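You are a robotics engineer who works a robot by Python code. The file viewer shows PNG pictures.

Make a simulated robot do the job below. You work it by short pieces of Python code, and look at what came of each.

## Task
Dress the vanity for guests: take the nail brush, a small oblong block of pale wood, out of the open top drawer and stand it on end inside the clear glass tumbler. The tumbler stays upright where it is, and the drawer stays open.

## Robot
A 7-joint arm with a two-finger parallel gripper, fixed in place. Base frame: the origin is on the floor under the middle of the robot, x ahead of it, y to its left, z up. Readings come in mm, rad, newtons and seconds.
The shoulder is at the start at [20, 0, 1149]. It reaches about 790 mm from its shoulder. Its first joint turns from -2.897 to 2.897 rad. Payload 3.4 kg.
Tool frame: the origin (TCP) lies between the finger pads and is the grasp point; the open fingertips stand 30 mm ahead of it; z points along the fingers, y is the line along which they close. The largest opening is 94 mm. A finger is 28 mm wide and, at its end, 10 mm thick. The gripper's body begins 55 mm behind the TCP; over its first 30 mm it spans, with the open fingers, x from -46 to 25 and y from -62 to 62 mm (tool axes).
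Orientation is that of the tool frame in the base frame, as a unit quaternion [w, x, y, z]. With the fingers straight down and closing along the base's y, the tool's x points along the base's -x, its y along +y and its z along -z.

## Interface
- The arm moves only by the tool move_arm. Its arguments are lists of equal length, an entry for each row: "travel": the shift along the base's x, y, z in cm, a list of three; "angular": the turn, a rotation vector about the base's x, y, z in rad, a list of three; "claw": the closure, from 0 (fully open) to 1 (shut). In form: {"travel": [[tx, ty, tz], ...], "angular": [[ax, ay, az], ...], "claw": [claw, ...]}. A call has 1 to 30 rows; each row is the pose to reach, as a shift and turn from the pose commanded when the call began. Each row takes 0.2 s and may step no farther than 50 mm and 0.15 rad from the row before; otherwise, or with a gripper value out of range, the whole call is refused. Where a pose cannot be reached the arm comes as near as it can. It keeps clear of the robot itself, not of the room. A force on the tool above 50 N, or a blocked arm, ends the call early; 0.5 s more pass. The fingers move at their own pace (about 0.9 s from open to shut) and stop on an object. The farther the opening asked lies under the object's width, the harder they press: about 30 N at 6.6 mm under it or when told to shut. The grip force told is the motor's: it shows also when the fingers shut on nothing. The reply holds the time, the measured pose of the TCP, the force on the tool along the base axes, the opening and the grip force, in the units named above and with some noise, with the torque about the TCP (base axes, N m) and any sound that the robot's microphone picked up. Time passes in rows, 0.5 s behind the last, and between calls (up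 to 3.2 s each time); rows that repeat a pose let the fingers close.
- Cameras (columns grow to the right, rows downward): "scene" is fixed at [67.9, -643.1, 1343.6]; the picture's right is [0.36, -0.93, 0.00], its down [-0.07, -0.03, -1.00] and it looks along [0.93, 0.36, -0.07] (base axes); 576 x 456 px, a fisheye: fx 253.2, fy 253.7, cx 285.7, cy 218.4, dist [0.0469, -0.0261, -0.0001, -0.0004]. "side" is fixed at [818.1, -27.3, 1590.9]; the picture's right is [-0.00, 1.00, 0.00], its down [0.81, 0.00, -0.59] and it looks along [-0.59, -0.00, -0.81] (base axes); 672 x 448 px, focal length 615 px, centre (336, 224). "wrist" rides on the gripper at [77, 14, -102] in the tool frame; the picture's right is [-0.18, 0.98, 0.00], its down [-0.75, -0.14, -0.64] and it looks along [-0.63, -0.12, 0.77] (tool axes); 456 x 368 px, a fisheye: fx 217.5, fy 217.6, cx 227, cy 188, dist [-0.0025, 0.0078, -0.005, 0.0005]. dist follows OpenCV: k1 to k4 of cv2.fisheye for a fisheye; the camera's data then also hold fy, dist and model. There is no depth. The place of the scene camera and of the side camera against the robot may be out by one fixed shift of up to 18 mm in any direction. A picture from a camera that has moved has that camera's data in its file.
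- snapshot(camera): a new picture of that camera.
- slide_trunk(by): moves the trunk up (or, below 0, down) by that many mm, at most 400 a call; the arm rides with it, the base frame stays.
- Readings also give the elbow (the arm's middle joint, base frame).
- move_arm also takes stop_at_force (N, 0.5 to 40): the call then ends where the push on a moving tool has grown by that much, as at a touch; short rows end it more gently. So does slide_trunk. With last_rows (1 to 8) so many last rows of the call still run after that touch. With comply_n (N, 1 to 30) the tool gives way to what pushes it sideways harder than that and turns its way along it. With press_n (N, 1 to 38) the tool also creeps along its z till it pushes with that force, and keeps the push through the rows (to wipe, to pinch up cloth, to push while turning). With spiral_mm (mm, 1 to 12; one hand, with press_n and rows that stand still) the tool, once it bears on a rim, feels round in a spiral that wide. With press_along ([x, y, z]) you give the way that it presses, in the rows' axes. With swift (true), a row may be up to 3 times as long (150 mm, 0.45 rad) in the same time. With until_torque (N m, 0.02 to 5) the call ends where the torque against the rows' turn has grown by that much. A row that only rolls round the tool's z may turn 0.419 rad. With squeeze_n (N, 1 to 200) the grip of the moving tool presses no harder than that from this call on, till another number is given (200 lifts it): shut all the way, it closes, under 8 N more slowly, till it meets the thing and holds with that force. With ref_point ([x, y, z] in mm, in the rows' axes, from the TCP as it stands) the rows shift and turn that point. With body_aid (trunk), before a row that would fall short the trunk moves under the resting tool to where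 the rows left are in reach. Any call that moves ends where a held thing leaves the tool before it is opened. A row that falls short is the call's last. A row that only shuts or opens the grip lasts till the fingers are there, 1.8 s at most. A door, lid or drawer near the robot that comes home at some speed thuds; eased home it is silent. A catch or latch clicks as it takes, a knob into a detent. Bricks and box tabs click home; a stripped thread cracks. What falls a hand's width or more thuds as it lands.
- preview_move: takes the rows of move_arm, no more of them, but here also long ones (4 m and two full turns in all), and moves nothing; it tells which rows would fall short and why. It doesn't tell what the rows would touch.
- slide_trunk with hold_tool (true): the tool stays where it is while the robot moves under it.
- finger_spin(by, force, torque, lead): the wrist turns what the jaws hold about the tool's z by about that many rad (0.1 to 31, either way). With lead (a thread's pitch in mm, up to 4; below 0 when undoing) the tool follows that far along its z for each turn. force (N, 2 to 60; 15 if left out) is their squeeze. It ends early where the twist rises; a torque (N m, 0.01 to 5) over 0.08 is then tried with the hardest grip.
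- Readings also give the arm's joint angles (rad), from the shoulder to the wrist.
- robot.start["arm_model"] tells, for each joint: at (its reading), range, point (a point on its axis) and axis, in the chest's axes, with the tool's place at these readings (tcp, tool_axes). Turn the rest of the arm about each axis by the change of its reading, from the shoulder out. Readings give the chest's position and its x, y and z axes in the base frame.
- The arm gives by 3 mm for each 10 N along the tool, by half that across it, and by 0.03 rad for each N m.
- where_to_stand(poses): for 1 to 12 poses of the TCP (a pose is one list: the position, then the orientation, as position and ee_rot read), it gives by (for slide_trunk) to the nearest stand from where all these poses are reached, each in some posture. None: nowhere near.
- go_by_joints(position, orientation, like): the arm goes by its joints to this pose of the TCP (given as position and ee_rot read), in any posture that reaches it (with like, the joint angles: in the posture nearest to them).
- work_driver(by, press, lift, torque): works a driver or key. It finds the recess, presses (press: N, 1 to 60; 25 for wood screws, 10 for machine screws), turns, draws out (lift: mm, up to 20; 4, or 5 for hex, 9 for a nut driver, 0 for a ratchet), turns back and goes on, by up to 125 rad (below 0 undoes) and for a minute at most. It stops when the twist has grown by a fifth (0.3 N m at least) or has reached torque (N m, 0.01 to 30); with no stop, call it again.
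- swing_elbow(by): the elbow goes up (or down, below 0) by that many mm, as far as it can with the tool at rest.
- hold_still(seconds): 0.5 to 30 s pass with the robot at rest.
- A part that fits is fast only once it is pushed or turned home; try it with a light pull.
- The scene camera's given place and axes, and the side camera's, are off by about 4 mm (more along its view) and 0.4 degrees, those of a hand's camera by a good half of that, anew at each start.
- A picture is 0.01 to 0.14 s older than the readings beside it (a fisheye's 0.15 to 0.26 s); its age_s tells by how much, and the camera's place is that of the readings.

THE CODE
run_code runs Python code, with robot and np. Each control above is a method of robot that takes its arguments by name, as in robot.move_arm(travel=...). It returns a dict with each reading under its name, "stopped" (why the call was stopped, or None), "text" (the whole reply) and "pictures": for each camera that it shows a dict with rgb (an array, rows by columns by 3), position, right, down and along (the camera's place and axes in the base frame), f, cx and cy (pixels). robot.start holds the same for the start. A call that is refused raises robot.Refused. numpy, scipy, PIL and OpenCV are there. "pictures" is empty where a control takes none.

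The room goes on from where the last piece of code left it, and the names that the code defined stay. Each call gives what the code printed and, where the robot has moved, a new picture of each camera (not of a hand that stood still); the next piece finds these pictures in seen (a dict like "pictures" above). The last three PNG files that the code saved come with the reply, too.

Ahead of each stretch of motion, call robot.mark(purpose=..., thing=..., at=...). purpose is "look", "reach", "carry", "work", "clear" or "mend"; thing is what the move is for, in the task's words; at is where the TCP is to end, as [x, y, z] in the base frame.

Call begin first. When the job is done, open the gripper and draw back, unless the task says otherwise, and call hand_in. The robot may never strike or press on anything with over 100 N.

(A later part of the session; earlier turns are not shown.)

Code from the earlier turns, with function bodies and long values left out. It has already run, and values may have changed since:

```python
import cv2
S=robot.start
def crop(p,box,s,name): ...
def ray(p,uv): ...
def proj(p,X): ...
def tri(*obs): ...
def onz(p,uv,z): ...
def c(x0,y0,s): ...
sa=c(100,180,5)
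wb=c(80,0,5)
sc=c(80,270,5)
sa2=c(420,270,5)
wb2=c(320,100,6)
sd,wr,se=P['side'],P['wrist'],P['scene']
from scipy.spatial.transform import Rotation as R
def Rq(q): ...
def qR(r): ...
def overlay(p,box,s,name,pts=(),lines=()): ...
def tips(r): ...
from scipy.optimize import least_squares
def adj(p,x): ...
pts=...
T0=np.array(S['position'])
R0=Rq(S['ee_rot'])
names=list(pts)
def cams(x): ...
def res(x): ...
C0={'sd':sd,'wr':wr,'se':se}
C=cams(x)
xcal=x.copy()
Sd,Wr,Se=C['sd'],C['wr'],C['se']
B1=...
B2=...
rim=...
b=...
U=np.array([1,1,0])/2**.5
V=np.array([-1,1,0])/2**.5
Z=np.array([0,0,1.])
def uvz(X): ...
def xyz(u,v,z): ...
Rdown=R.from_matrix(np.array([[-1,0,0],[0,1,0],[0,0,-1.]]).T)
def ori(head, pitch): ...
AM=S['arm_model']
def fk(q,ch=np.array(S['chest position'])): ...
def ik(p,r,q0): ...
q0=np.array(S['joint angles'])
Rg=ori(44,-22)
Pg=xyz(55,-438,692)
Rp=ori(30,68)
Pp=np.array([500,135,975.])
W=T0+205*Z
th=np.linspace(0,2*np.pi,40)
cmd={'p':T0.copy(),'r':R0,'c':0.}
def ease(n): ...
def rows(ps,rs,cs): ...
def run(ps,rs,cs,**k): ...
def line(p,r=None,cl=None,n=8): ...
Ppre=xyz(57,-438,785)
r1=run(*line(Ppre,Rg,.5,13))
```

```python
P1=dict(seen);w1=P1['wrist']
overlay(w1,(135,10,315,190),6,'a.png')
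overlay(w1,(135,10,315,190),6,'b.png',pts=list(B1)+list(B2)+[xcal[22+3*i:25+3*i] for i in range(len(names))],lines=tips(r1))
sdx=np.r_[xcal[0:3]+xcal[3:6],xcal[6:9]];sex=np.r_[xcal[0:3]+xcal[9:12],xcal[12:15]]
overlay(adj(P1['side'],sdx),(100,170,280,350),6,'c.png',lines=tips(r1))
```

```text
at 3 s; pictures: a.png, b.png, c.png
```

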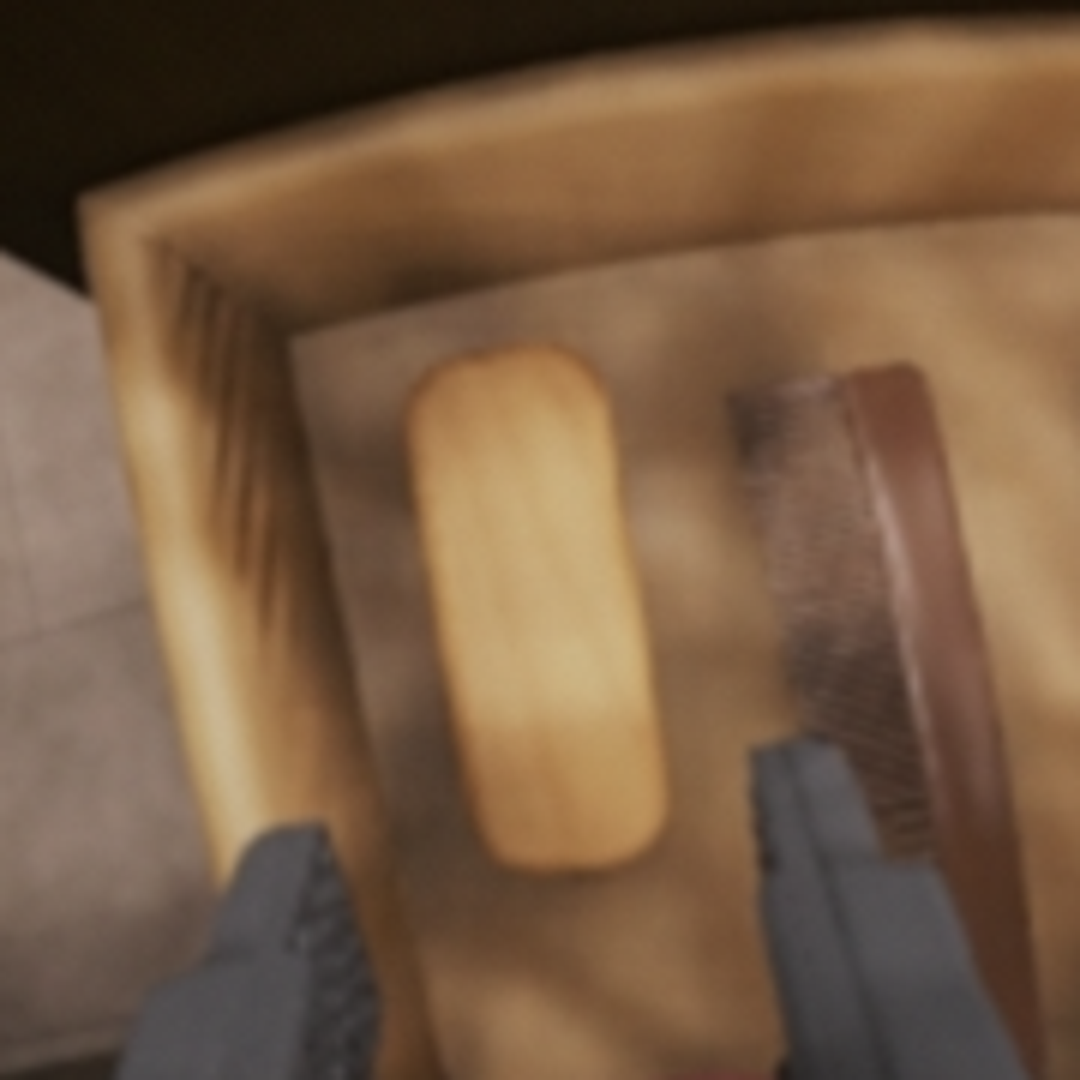

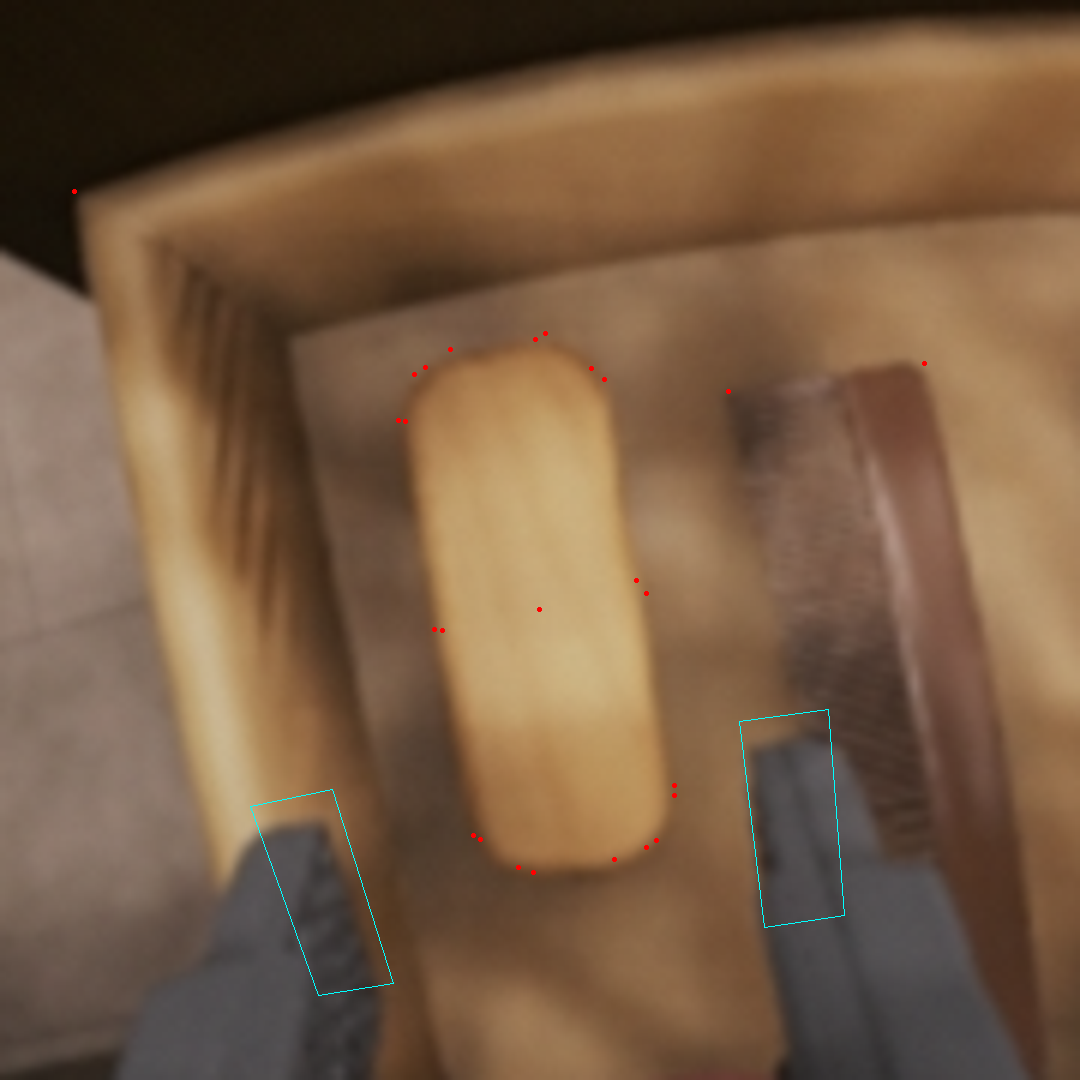

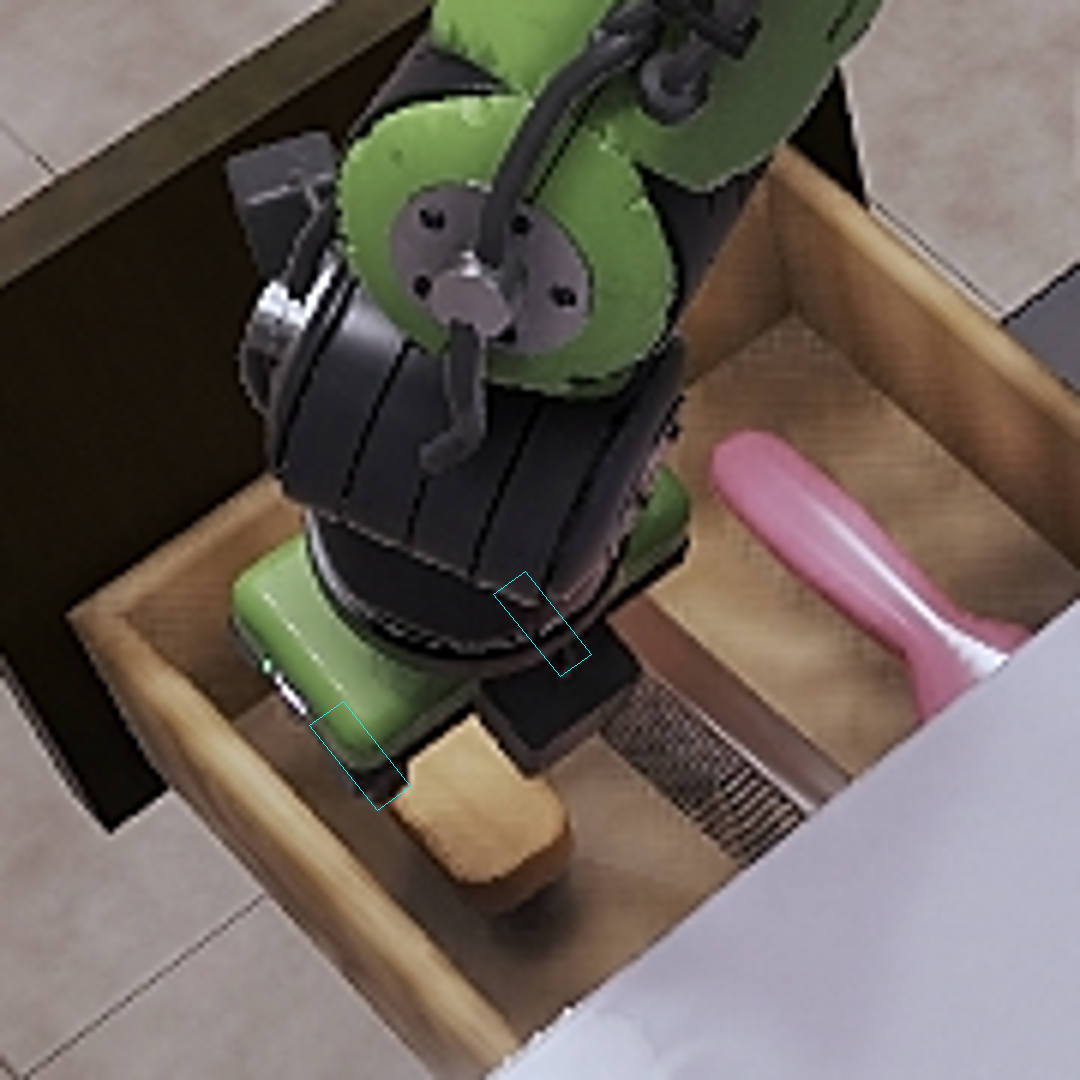

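```python
w4=c(135,10,6)
pts['dcorner']['w1']=w4(78,198);pts['brush']['w1']=w4(538,611);pts['comb1']['w1']=w4(922,363);pts['comb2']['w1']=w4(728,395)
pts['floorR']={'wr':wb(208,312),'w1':w4(290,340)}
pts['floorL']={'sd':sa(661,210),'w1':(356,44.5)}
pts['dcornerL']={'sd':sa(638,53),'w1':(392,18)}
names=list(pts)
def adjw(p,r,x):
    Rm=Rq(r['ee_rot']);return adj(p,np.r_[Rm.apply(x[:3]),Rm.apply(x[3:6])])
def cams(x): return {'sd':adj(sd,np.r_[x[0:3]+x[3:6],x[6:9]]),'se':adj(se,np.r_[x[0:3]+x[9:12],x[12:15]]),'wr':adjw(wr,S,x[15:21]),'w1':adjw(w1,r1,x[15:21])}
C0['w1']=w1
x0=np.r_[np.zeros(21),12,np.concatenate([tri(*[(C0[k],uv) for k,uv in pts[n].items()])[0] for n in names])]
o=least_squares(res,x0,x_scale='jac');x=o.x
print(x[:22],o.cost)
sig=np.sqrt(np.diag(np.linalg.inv(o.jac.T@o.jac)))
for i,n in enumerate(names):print(n,x[22+3*i:25+3*i].round(1),uvz(x[22+3*i:25+3*i]),sig[22+3*i:25+3*i].round(1))
C=cams(x);xcal=x.copy();zb=x[22+3*names.index('brush')+2];zw=x[22+3*names.index('dcorner')+2]
B3=np.array([onz(C['w1'],w4(*a),zb) for a in[(405,420),(420,378),(460,353),(540,342),(585,360),(610,400),(622,500),(645,620),(668,790),(660,838),(620,866),(535,873),(495,858),(472,815),(445,660),(425,550)]]);print(uvz(B3))
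print(cv2.minAreaRect(uvz(B3)[:,:2].astype('f')))
print('wall outer',uvz([onz(C['w1'],w4(*a),zw) for a in[(78,198),(115,420),(150,600),(215,880)]]))
print('wall foot',uvz([onz(C['w1'],w4(*a),x[22+3*names.index('floorR')+2]) for a in[(290,340),(335,580),(385,810),(440,1070)]]))
```

```text
[ 7.924 -2.809 -9.482 -0.759 -0.066  0.544  0.001 -0.    -0.002  1.472 -0.187 -1.397 -0.     0.004 -0.001  1.365  0.65   1.191  0.001  0.001  0.
 13.14 ] 7.203328269858694
counter [280.6  -2.1 868.3] [ 197.  -199.9  868.3] [1.3 1.2 2.4]
dcorner [ 298.3 -394.4  724.9] [ -67.9 -489.8  724.9] [1.1 2.2 3.4]
brush [ 317.8 -302.3  681.9] [  11.  -438.5  681.9] [0.9 1.1 3.4]
comb1 [ 235.  -272.4  655.8] [ -26.5 -358.8  655.8] [1.8 1.  4.1]
comb2 [ 262.1 -298.9  652. ] [ -26.  -396.7  652. ] [1.6 1.2 4.3]
fo [ 297.7 -421.4  849.6] [ -87.5 -508.4  849.6] [1.9 2.5 3.4]
fi [ 309.6 -409.8  848.4] [ -70.9 -508.7  848.4] [1.8 2.4 3.4]
rim [516.  144.4 958.1] [ 467.  -262.8  958.1] [1.4 1.7 2.2]
base [516.3 143.5 877.3] [ 466.6 -263.6  877.3] [1.4 1.7 2.5]
sink [511.  -71.2 869.8] [ 311.  -411.7  869.8] [1.2 1.  2.2]
soap [ 407.5 -196.7  674.1] [ 149.1 -427.3  674.1] [2.2 1.9 5. ]
black [ 324.5 -112.8  670.5] [ 149.7 -309.3  670.5] [1.9 1.9 5.3]
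drain [ 819.7 -108.3  747. ] [ 503.  -656.2  747. ] [7.1 2.8 6.3]
floorR [ 297.8 -378.9  648.8] [ -57.4 -478.5  648.8] [ 1.6  7.9 19.9]
floorL [ 142.8 -223.4  652.6] [ -57.  -258.9  652.6] [3.5 1.3 4.9]
dcornerL [ 125.4 -223.8  723.9] [ -69.6 -246.9  723.9] [3.4 1.2 3.5]
[[ -27.4 -454.3  681.9]
 [ -34.2 -450.3  681.9]
 [ -37.1 -442.6  681.9]
 [ -36.  -429.   681.9]
 [ -31.1 -422.1  681.9]
 [ -23.3 -419.4  681.9]
 [  -5.4 -420.8  681.9]
 [  15.8 -420.9  681.9]
 [  45.5 -422.5  681.9]
 [  53.5 -425.3  681.9]
 [  57.2 -433.1  681.9]
 [  55.7 -448.   681.9]
 [  51.8 -454.4  681.9]
 [  43.5 -456.9  681.9]
 [  15.9 -455.9  681.9]
 [  -3.7 -455.4  681.9]]
((10.032630920410156, -438.3027648925781), (35.222171783447266, 93.86651611328125), 87.80303192138672)
wall outer [[ -67.8 -489.7  724.9]
 [ -30.2 -490.   724.9]
 [  -2.  -490.   724.9]
 [  40.9 -490.   724.9]]
wall foot [[ -57.3 -478.6  648.8]
 [  -5.7 -479.4  648.8]
 [  42.3 -479.3  648.8]
 [  98.4 -480.1  648.8]]
at 3 s; pictures: none, as the robot has not moved
```

```python
sdx=np.r_[xcal[0:3]+xcal[3:6],xcal[6:9]];sex=np.r_[xcal[0:3]+xcal[9:12],xcal[12:15]]
def axes(q):
    Rr=R.identity();out=[]
    for i in range(7):
        a=np.array(AM['axis'][i]);out.append(Rr.apply(a));Rr=Rr*R.from_rotvec(a*(q[i]-AM['at'][i]))
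    return np.array(out)
def circ(cn,a,r):
    e1=np.cross(a,[.3,.1,1]);e1/=np.linalg.norm(e1);e2=np.cross(a,e1);return cn+r*(np.outer(np.cos(th),e1)+np.outer(np.sin(th),e2))
q1=np.array(r1['joint angles']);t,_,ps=fk(q1);a6=axes(q1)[5];print(t,uvz(ps[5]),a6)
L=[circ(ps[5]+a6*h,a6,34) for h in(-40,40)]
overlay(adj(P1['side'],sdx),(120,170,260,310),7,'a.png',lines=L)
overlay(adj(P1['scene'],sex),(120,310,220,456),7,'b.png',lines=L)
Rg=ori(43,-22);Pg=xyz(59,-439.2,691)
q,e=ik(Pg,Rg,q1);ps=fk(q)[2];a6=axes(q)[5];cc=uvz(circ(ps[5]+a6*40,a6,34));print(cc[cc[:,0].argmax()],uvz(ps))
```

```text
[ 348.482 -270.101  786.894] [ 131.  -438.6  977.4] [ 0.274  0.904 -0.327]
[ 188.2 -443.1  885. ] [[  14.4  -14.   995. ]
 [  14.3  -13.9 1149.3]
 [  60.6  -98.3 1143.2]
 [ 155.6 -300.4 1097.3]
 [ 142.6 -412.3  946.1]
 [ 135.8 -441.8  881. ]
 [ 109.6 -440.9  816.2]]
at 3 s; pictures: a.png, b.png
```

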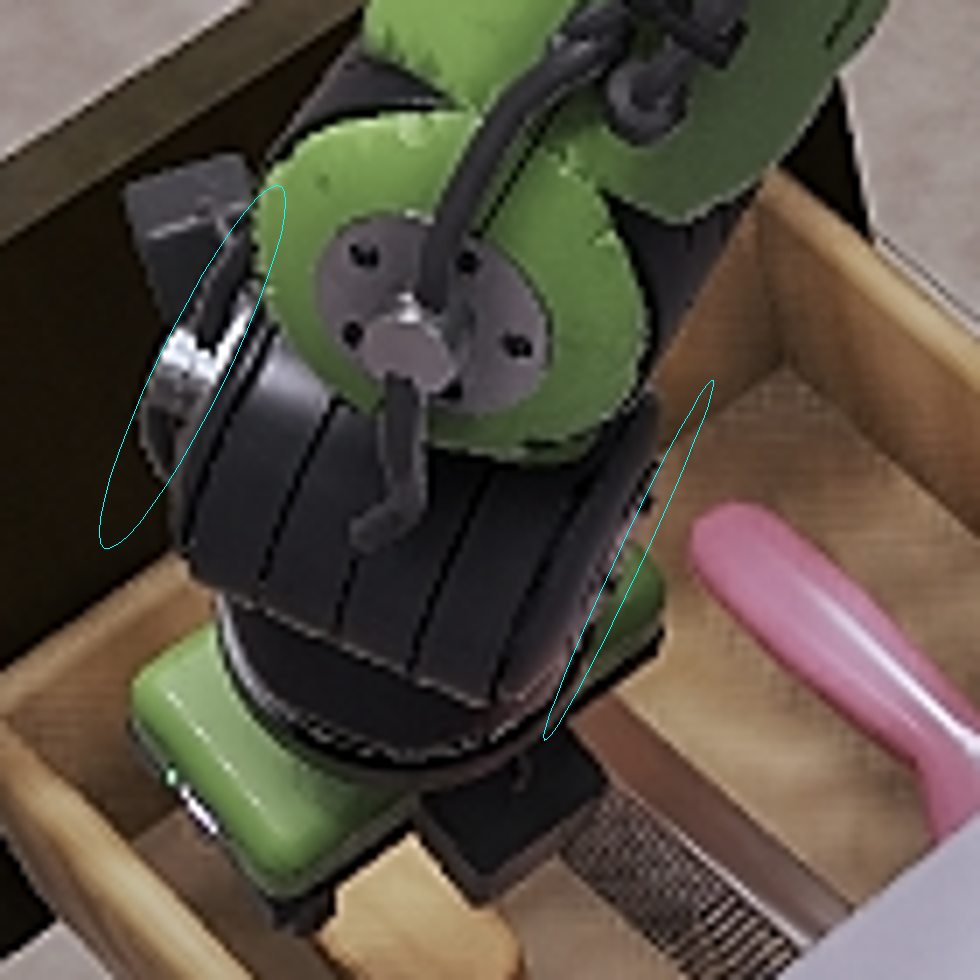

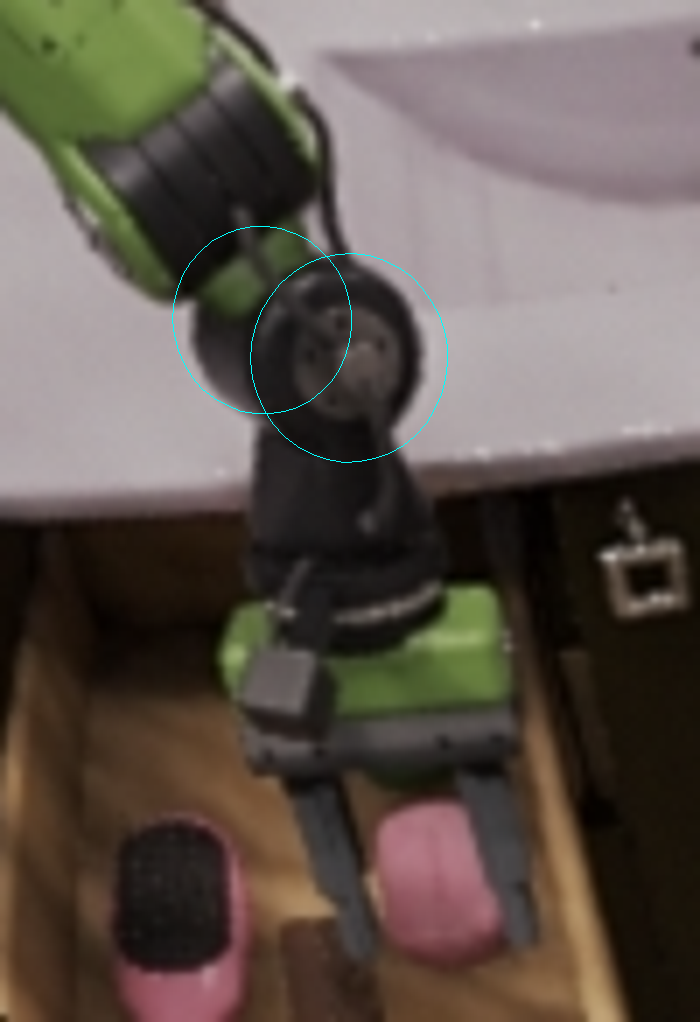

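```python
robot.mark(purpose='reach',thing='nail brush',at=list(map(float,Pg)))
ps_,rs_,cs_=line(Pg,Rg,.54,8)
r2=run(ps_,rs_,[.54]*8,stop_at_force=8);print(uvz(r2['position']))
```

```text
t: 8.0
position: [351.8, -268.8, 691.5]
ee_rot: [-0.176, -0.362, 0.913, -0.069]
ft_force: [0.5, 0.2, -0.2]
wrist_torque: [0.01, 0.0, -0.03]
finger_gap: 42.7
gripper_force: 0.1
joint angles: [0.283, 1.625, -0.428, 1.206, -0.112, 0.501, -1.011]
elbow: [325.2, -102.4, 1102.6]
joints allow a turn about the tool's z of: [5.411, -2.967]
trunk travel left (down, up): [-269.0, 117.0]
chest position: [1.5, -0.6, 1149.0]
chest axes: [[1.0, 0.0, -0.0018], [0.0, 1.0, 0.0001], [0.0018, -0.0001, 1.0]]
[  58.7 -438.8  691.5]
at 8 s; pictures: scene, wrist, side
```

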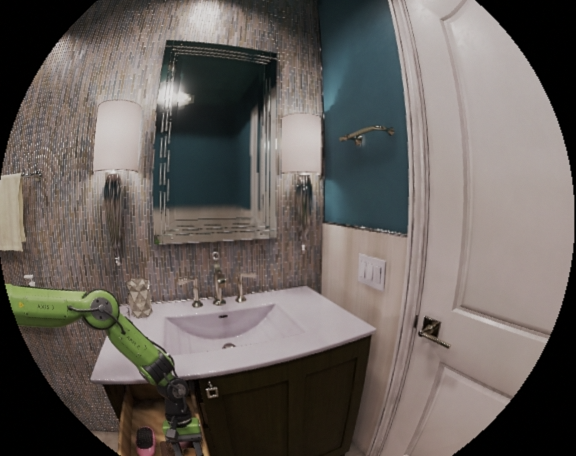

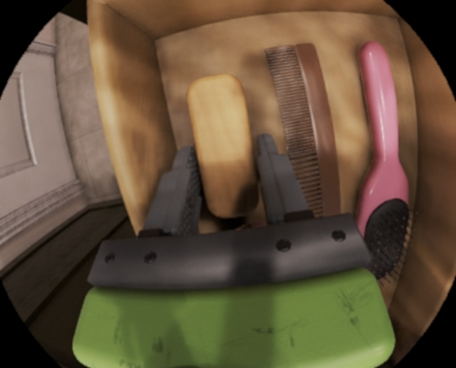

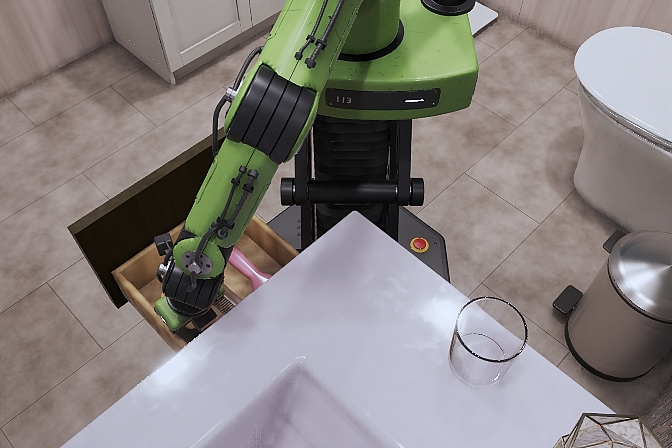

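```python
P2=dict(seen);w2=adjw(P2['wrist'],r2,xcal[15:21])
overlay(w2,(135,60,315,240),6,'a.png',pts=list(B3),lines=tips(r2))
```

```text
at 8 s; pictures: a.png
```

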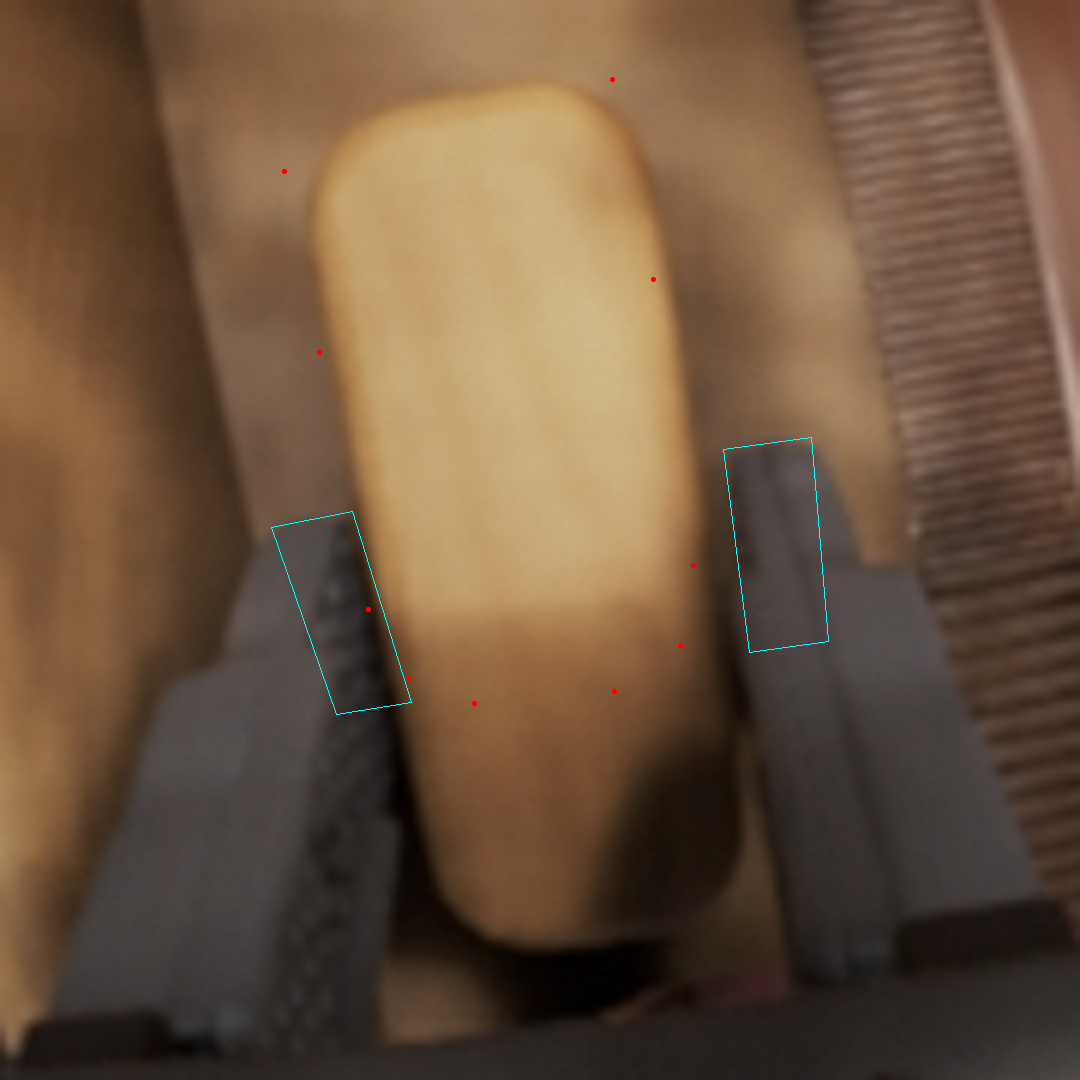

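```python
sn=robot.snapshot(camera='wrist');print(sn['text'])
w2=adjw(sn['pictures']['wrist'],r2,xcal[15:21])
overlay(w2,(60,0,456,300),3,'a.png',pts=list(B3)+[xcal[22+3*i:25+3*i] for i in range(len(names))],lines=tips(r2))
w5=c(135,60,6)
ol=[(312,220),(335,150),(400,105),(540,82),(605,105),(645,170),(675,320),(705,540),(740,800),(730,885),(665,935),(530,950),(465,925),(425,850),(385,630),(340,400)]
for z in(675,682,690):
    B4=np.array([onz(w2,w5(*a),z) for a in ol]);print(z,cv2.minAreaRect(uvz(B4)[:,:2].astype('f')))
overlay(adj(P2['side'],sdx),(100,200,280,380),6,'c.png',pts=list(B3),lines=tips(r2))
```

```text
taken
675 ((39.971961975097656, -438.7898254394531), (36.972530364990234, 97.81430053710938), 87.27886199951172)
682 ((39.13037109375, -438.0178527832031), (35.17661666870117, 92.96849060058594), 87.36622619628906)
690 ((38.227386474609375, -437.1322937011719), (33.07770538330078, 87.37704467773438), 87.31430053710938)
at 8 s; pictures: a.png, c.png
```

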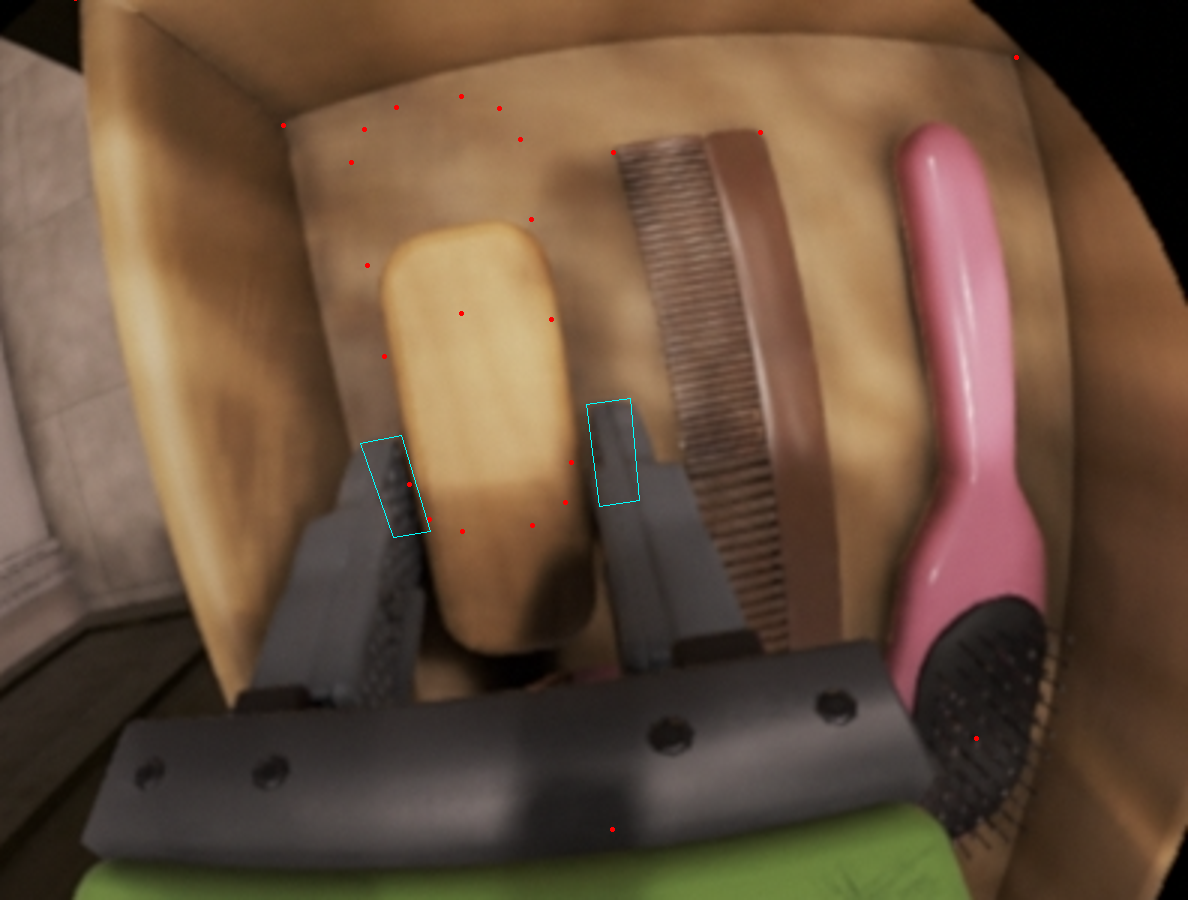

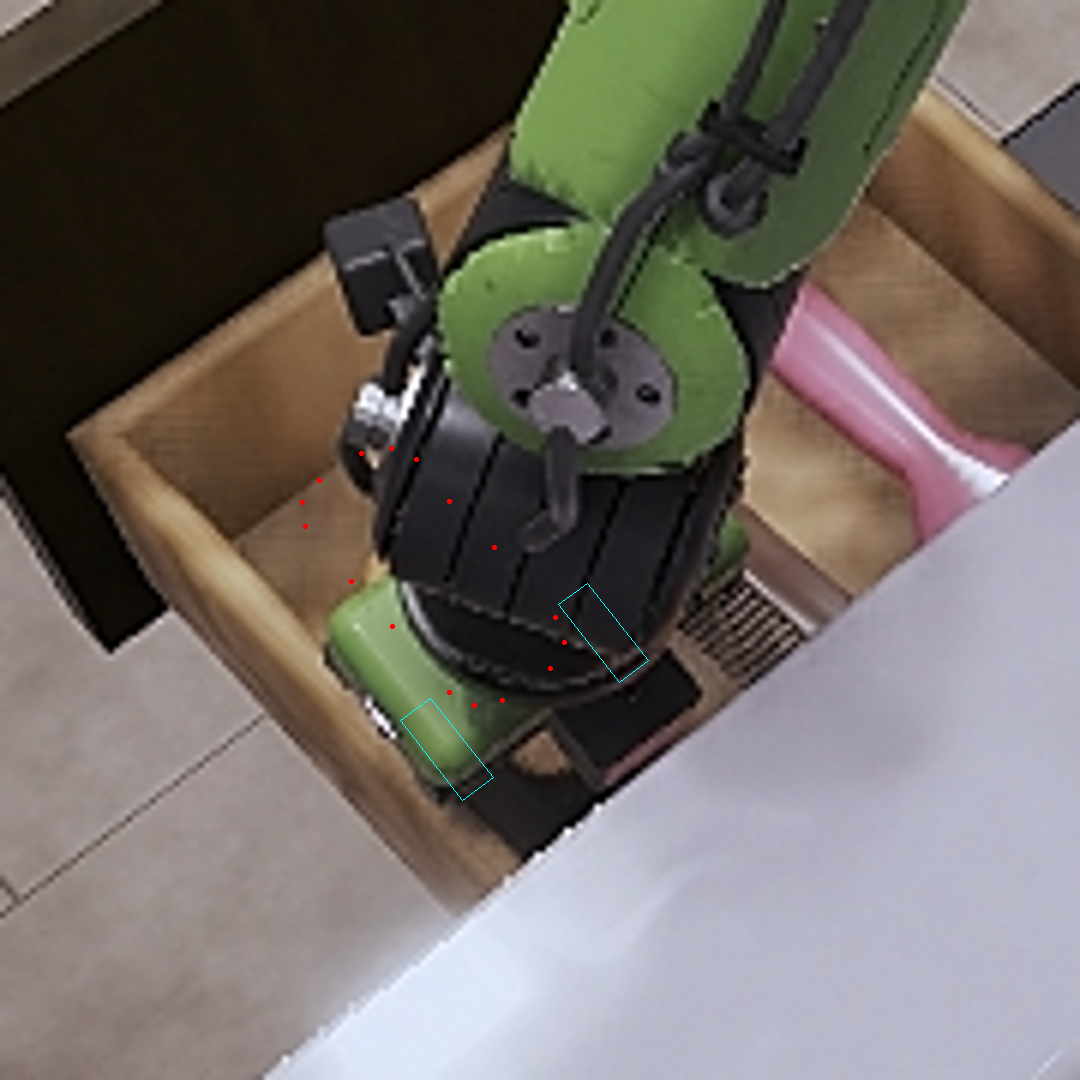

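```python
q2=np.array(r2['joint angles'])
def clear(p,r,q0):
    q,e=ik(p,r,q0);ps=fk(q)[2];a6=axes(q)[5];zt=r.apply([0,0,1])
    X=np.vstack([circ(ps[5]+a6*h,a6,29) for h in(-37,0,37)]+[circ(p-zt*h,zt,36) for h in(110,130,150)]+[circ(p-zt*175,zt,33)])
    X=uvz(X);d=np.hypot(np.maximum(197-X[:,0],0),np.maximum(X[:,2]-870,0));return d.min().round(1),X[d.argmin()],q
print(clear(np.array(r2['position']),Rq(r2['ee_rot']),q2))
def grasp(al,s0=21,zt=663):
    a=np.radians(al);u=85.6-s0+13*np.cos(a)+30*np.sin(a)
    return xyz(u,-438-(u-39.1)*.046+1,zt+30*np.cos(a)),ori(42.6,-al)
for al in(14,15,16,17,18,19,20):
    p,r=grasp(al);print(al,uvz(p),clear(p,r,q2))
t,_,ps=fk(q2);a6=axes(q2)[5]
overlay(adj(P2['side'],sdx),(100,200,280,380),6,'c.png',lines=[circ(ps[5]+a6*h,a6,29) for h in(-37,37)]+[[xyz(197,-550,870),xyz(197,-300,870)]])
print('soap',uvz([onz(C['w1'],a,668) for a in[(250,190),(231,210)]]))
```

```text
(np.float64(16.7), array([ 180.4, -446.7,  871.8]), array([ 0.283,  1.633, -0.426,  1.195, -0.111,  0.507, -1.009]))
14 [  84.5 -439.1  692.1] (np.float64(19.8), array([ 178.2, -447.8,  876.2]), array([ 0.32 ,  1.59 , -0.374,  1.229, -0.175,  0.437, -1.014]))
15 [  84.9 -439.1  692. ] (np.float64(15.7), array([ 182. , -447.7,  874.7]), array([ 0.31 ,  1.596, -0.377,  1.218, -0.163,  0.454, -1.006]))
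16 [  85.4 -439.1  691.8] (np.float64(11.6), array([ 185.8, -447.5,  873.1]), array([ 0.3  ,  1.602, -0.379,  1.207, -0.152,  0.47 , -0.999]))
17 [  85.8 -439.1  691.7] (np.float64(7.6), array([ 189.5, -447.4,  871.4]), array([ 0.291,  1.609, -0.382,  1.194, -0.141,  0.488, -0.992]))
18 [  86.2 -439.2  691.5] (np.float64(3.8), array([ 193.2, -447.2,  869.7]), array([ 0.281,  1.616, -0.385,  1.182, -0.13 ,  0.505, -0.986]))
19 [  86.7 -439.2  691.4] (np.float64(0.2), array([ 196.8, -447.1,  867.9]), array([ 0.272,  1.623, -0.387,  1.168, -0.119,  0.524, -0.979]))
20 [  87.1 -439.2  691.2] (np.float64(0.0), array([ 200.4, -447. ,  866. ]), array([ 0.263,  1.631, -0.39 ,  1.154, -0.109,  0.542, -0.973]))
soap [[ 103.6 -427.4  668. ]
 [ 125.  -454.1  668. ]]
at 8 s; pictures: c.png
```

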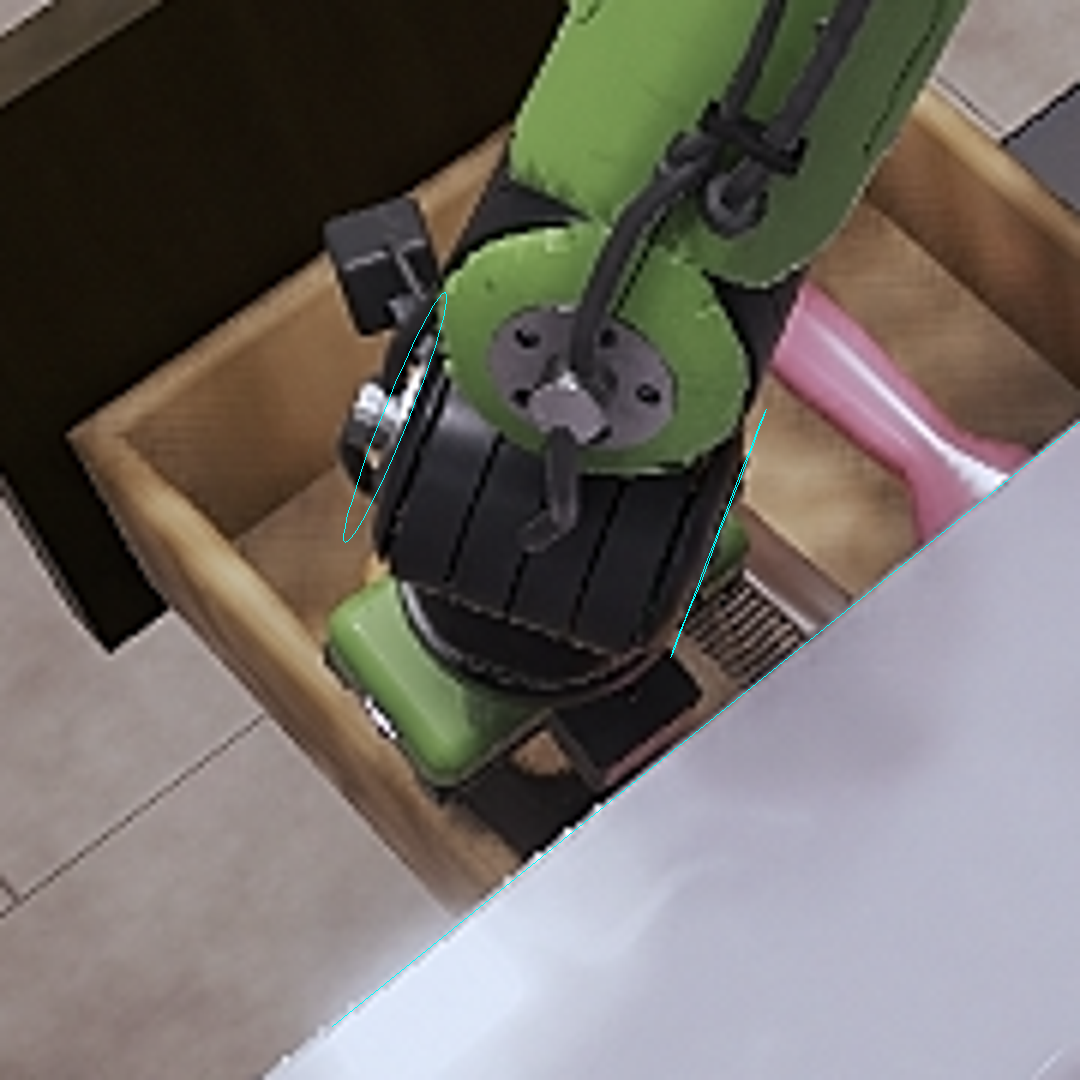

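```python
Pg,Rg=grasp(16,21.0)
Pg=Pg-0.5*V
robot.mark(purpose='reach',thing='nail brush',at=list(map(float,Pg)))
r3=run(*line(Pg,Rg,.54,4),stop_at_force=6);print(uvz(r3['position']))
```

```text
t: 9.6
position: [370.6, -249.5, 691.7]
ee_rot: [-0.129, -0.359, 0.923, -0.05]
ft_force: [0.1, -0.8, 0.1]
wrist_torque: [0.02, 0.01, 0.01]
finger_gap: 42.7
gripper_force: 0.0
joint angles: [0.302, 1.592, -0.38, 1.222, -0.157, 0.464, -1.0]
elbow: [323.9, -108.3, 1111.4]
joints allow a turn about the tool's z of: [5.411, -2.967]
trunk travel left (down, up): [-269.0, 117.0]
chest position: [1.5, -0.6, 1149.0]
chest axes: [[1.0, 0.0, -0.0018], [0.0, 1.0, 0.0], [0.0018, 0.0, 1.0]]
[  85.6 -438.5  691.7]
at 10 s; pictures: scene, wrist, side
```

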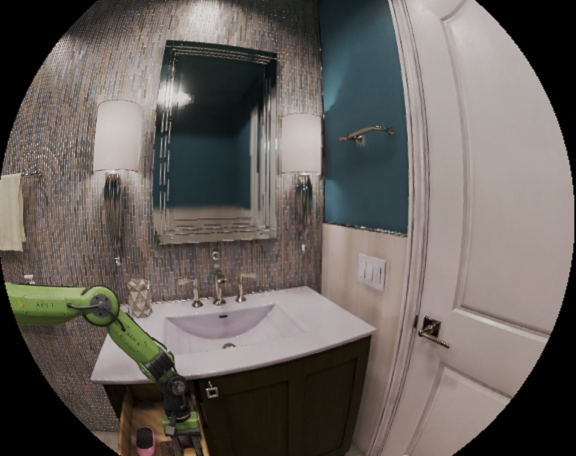

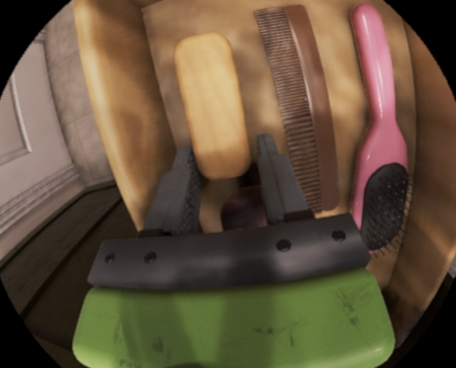

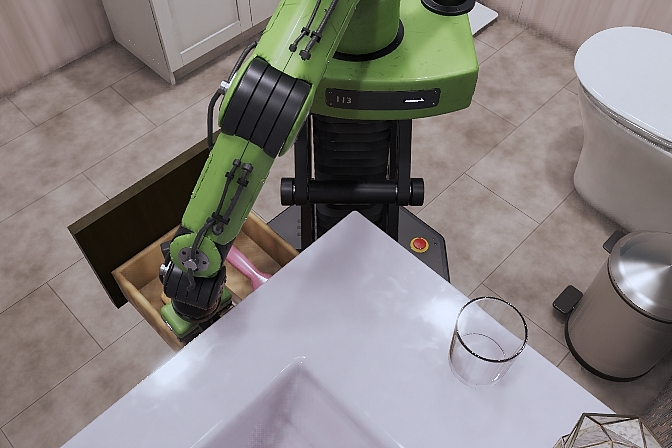

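```python
P3=dict(seen);w3_=adjw(P3['wrist'],r3,xcal[15:21])
B4=np.array([onz(w2,w5(*a),682) for a in ol])
def edges(r):
    Rm=Rq(r['ee_rot']);g=r['finger_gap']/2
    return [[np.array(r['position'])+Rm.apply([x,sg*g,z]) for z in(30,14,0,-30)] for sg in(1,-1) for x in(13,-13)]
overlay(w3_,(135,25,315,225),5,'a.png',pts=list(B4)+[e[1] for e in edges(r3)],lines=tips(r3)+edges(r3))
```

```text
at 10 s; pictures: a.png
```

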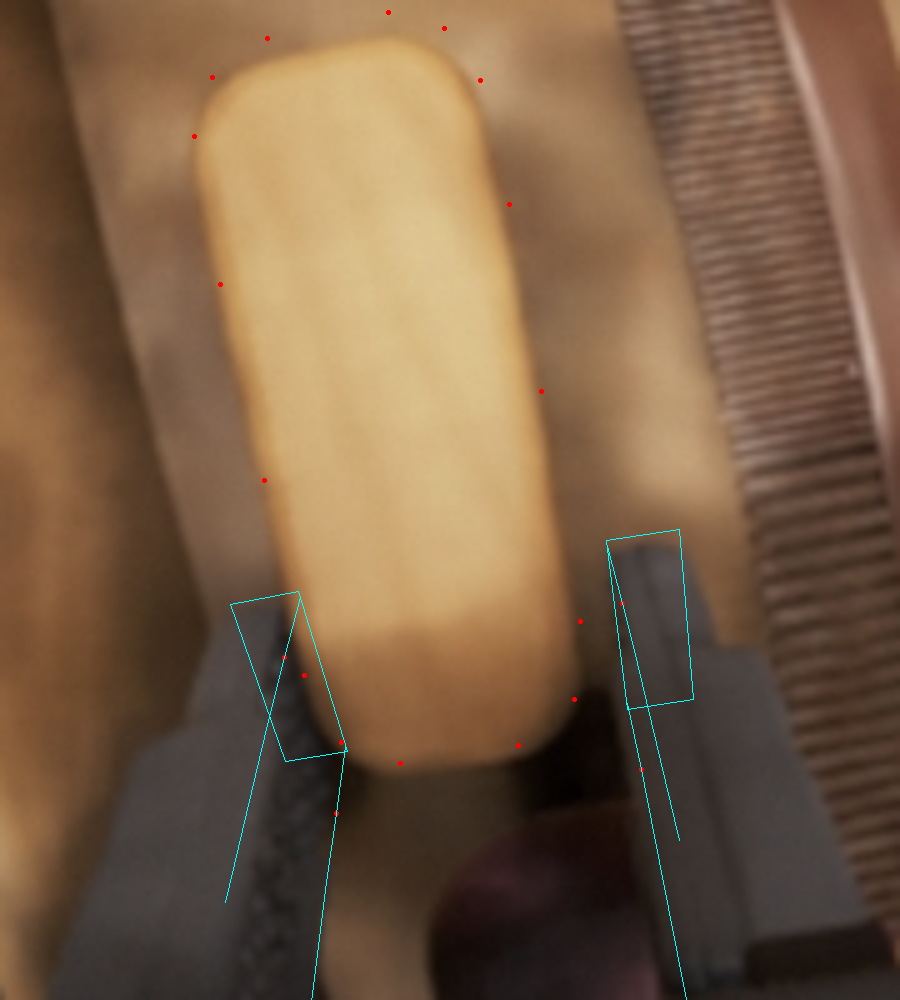

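```python
w6=c(135,25,5)
ol3=[(195,150),(215,92),(270,60),(390,36),(440,52),(478,105),(500,210),(535,392),(578,640),(572,712),(520,757),(405,775),(345,755),(310,685),(262,485),(218,290)]
ol1=[(405,420),(420,378),(460,353),(540,342),(585,360),(610,400),(622,500),(645,620),(668,790),(660,838),(620,866),(535,873),(495,858),(472,815),(445,660),(425,550)]
sns=[robot.snapshot(camera='wrist')['pictures']['wrist'] for i in range(3)]
for s in sns+[P3['wrist']]:print(s['position'],s['along'],s['right'])
for z in(670,676,682):
    print(z)
    for cam,f,o_ in((C['w1'],w4,ol1),(w2,w5,ol),(adjw(P2['wrist'],r2,xcal[15:21]),w5,ol),(w3_,w6,ol3)):
        print(np.hstack(cv2.minAreaRect(uvz(np.array([onz(cam,f(*a),z) for a in o_]))[:,:2].astype('f'))))
overlay(w3_,(60,0,456,300),3,'a.png',pts=[xcal[22+3*i:25+3*i] for i in range(len(names))])
```

```text
[ 327.7 -270.9  812.8] [ 0.372  0.182 -0.91 ] [-0.534  0.844 -0.049]
[ 327.7 -270.9  812.8] [ 0.372  0.182 -0.91 ] [-0.534  0.844 -0.049]
[ 327.7 -270.9  812.8] [ 0.372  0.182 -0.91 ] [-0.534  0.844 -0.049]
[ 327.7 -270.9  812.8] [ 0.372  0.182 -0.91 ] [-0.534  0.844 -0.049]
670
[   9.434 -439.215   37.074   98.628   87.771]
[  40.572 -439.306   38.477  101.353   87.153]
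[  40.572 -439.306   38.477  101.353   87.153]
[  41.663 -440.222   37.544  100.192   88.121]
676
[   9.731 -438.805   36.225   96.265   87.852]
[  39.861 -438.686   36.777   97.186   87.253]
[  39.861 -438.686   36.777   97.186   87.253]
[  41.522 -439.509   35.901   95.928   88.142]
682
[  10.033 -438.303   35.222   93.867   87.803]
[  39.13  -438.018   35.177   92.968   87.366]
[  39.13  -438.018   35.177   92.968   87.366]
[  41.368 -438.692   34.266   91.835   88.146]
at 10 s; pictures: a.png
```

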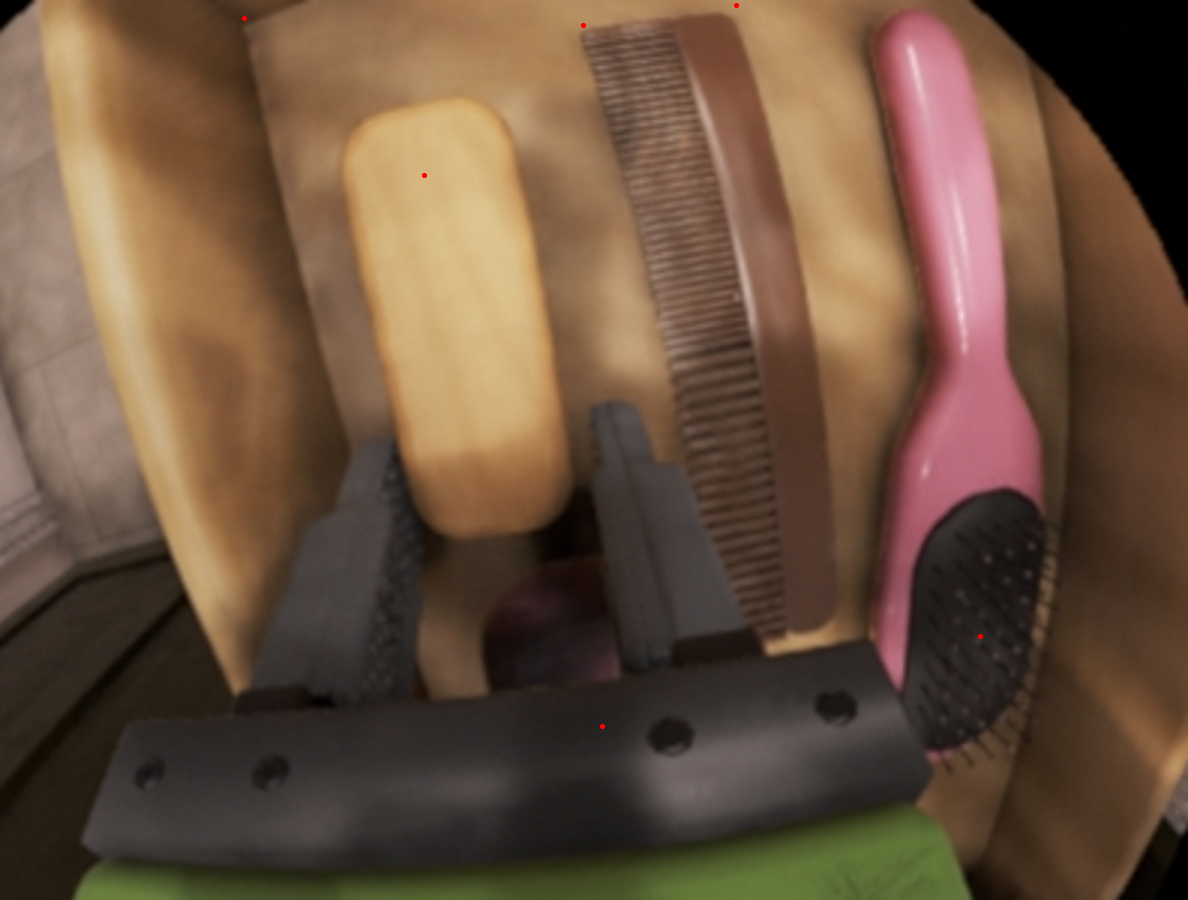

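```python
Pg=Pg-3*Z
robot.mark(purpose='reach',thing='nail brush',at=list(map(float,Pg)))
r4=run([Pg]*3,[Rg]*3,[.54,1,1]);print(uvz(r4['position']))
```

```text
t: 10.7
position: [370.3, -250.9, 690.3]
ee_rot: [-0.13, -0.359, 0.923, -0.048]
ft_force: [-0.4, 0.2, 0.9]
mean force: [-0.06, -0.46, 0.39]
wrist_torque: [0.0, -0.02, 0.01]
finger_gap: 34.9
gripper_force: 29.5
joint angles: [0.304, 1.6, -0.38, 1.211, -0.155, 0.466, -1.0]
elbow: [327.6, -109.2, 1106.2]
joints allow a turn about the tool's z of: [5.411, -2.967]
trunk travel left (down, up): [-269.0, 117.0]
chest position: [1.5, -0.6, 1149.0]
chest axes: [[1.0, 0.0, -0.0017], [0.0, 1.0, 0.0001], [0.0017, -0.0001, 1.0]]
[  84.4 -439.3  690.3]
at 11 s; pictures: scene, wrist, side
```

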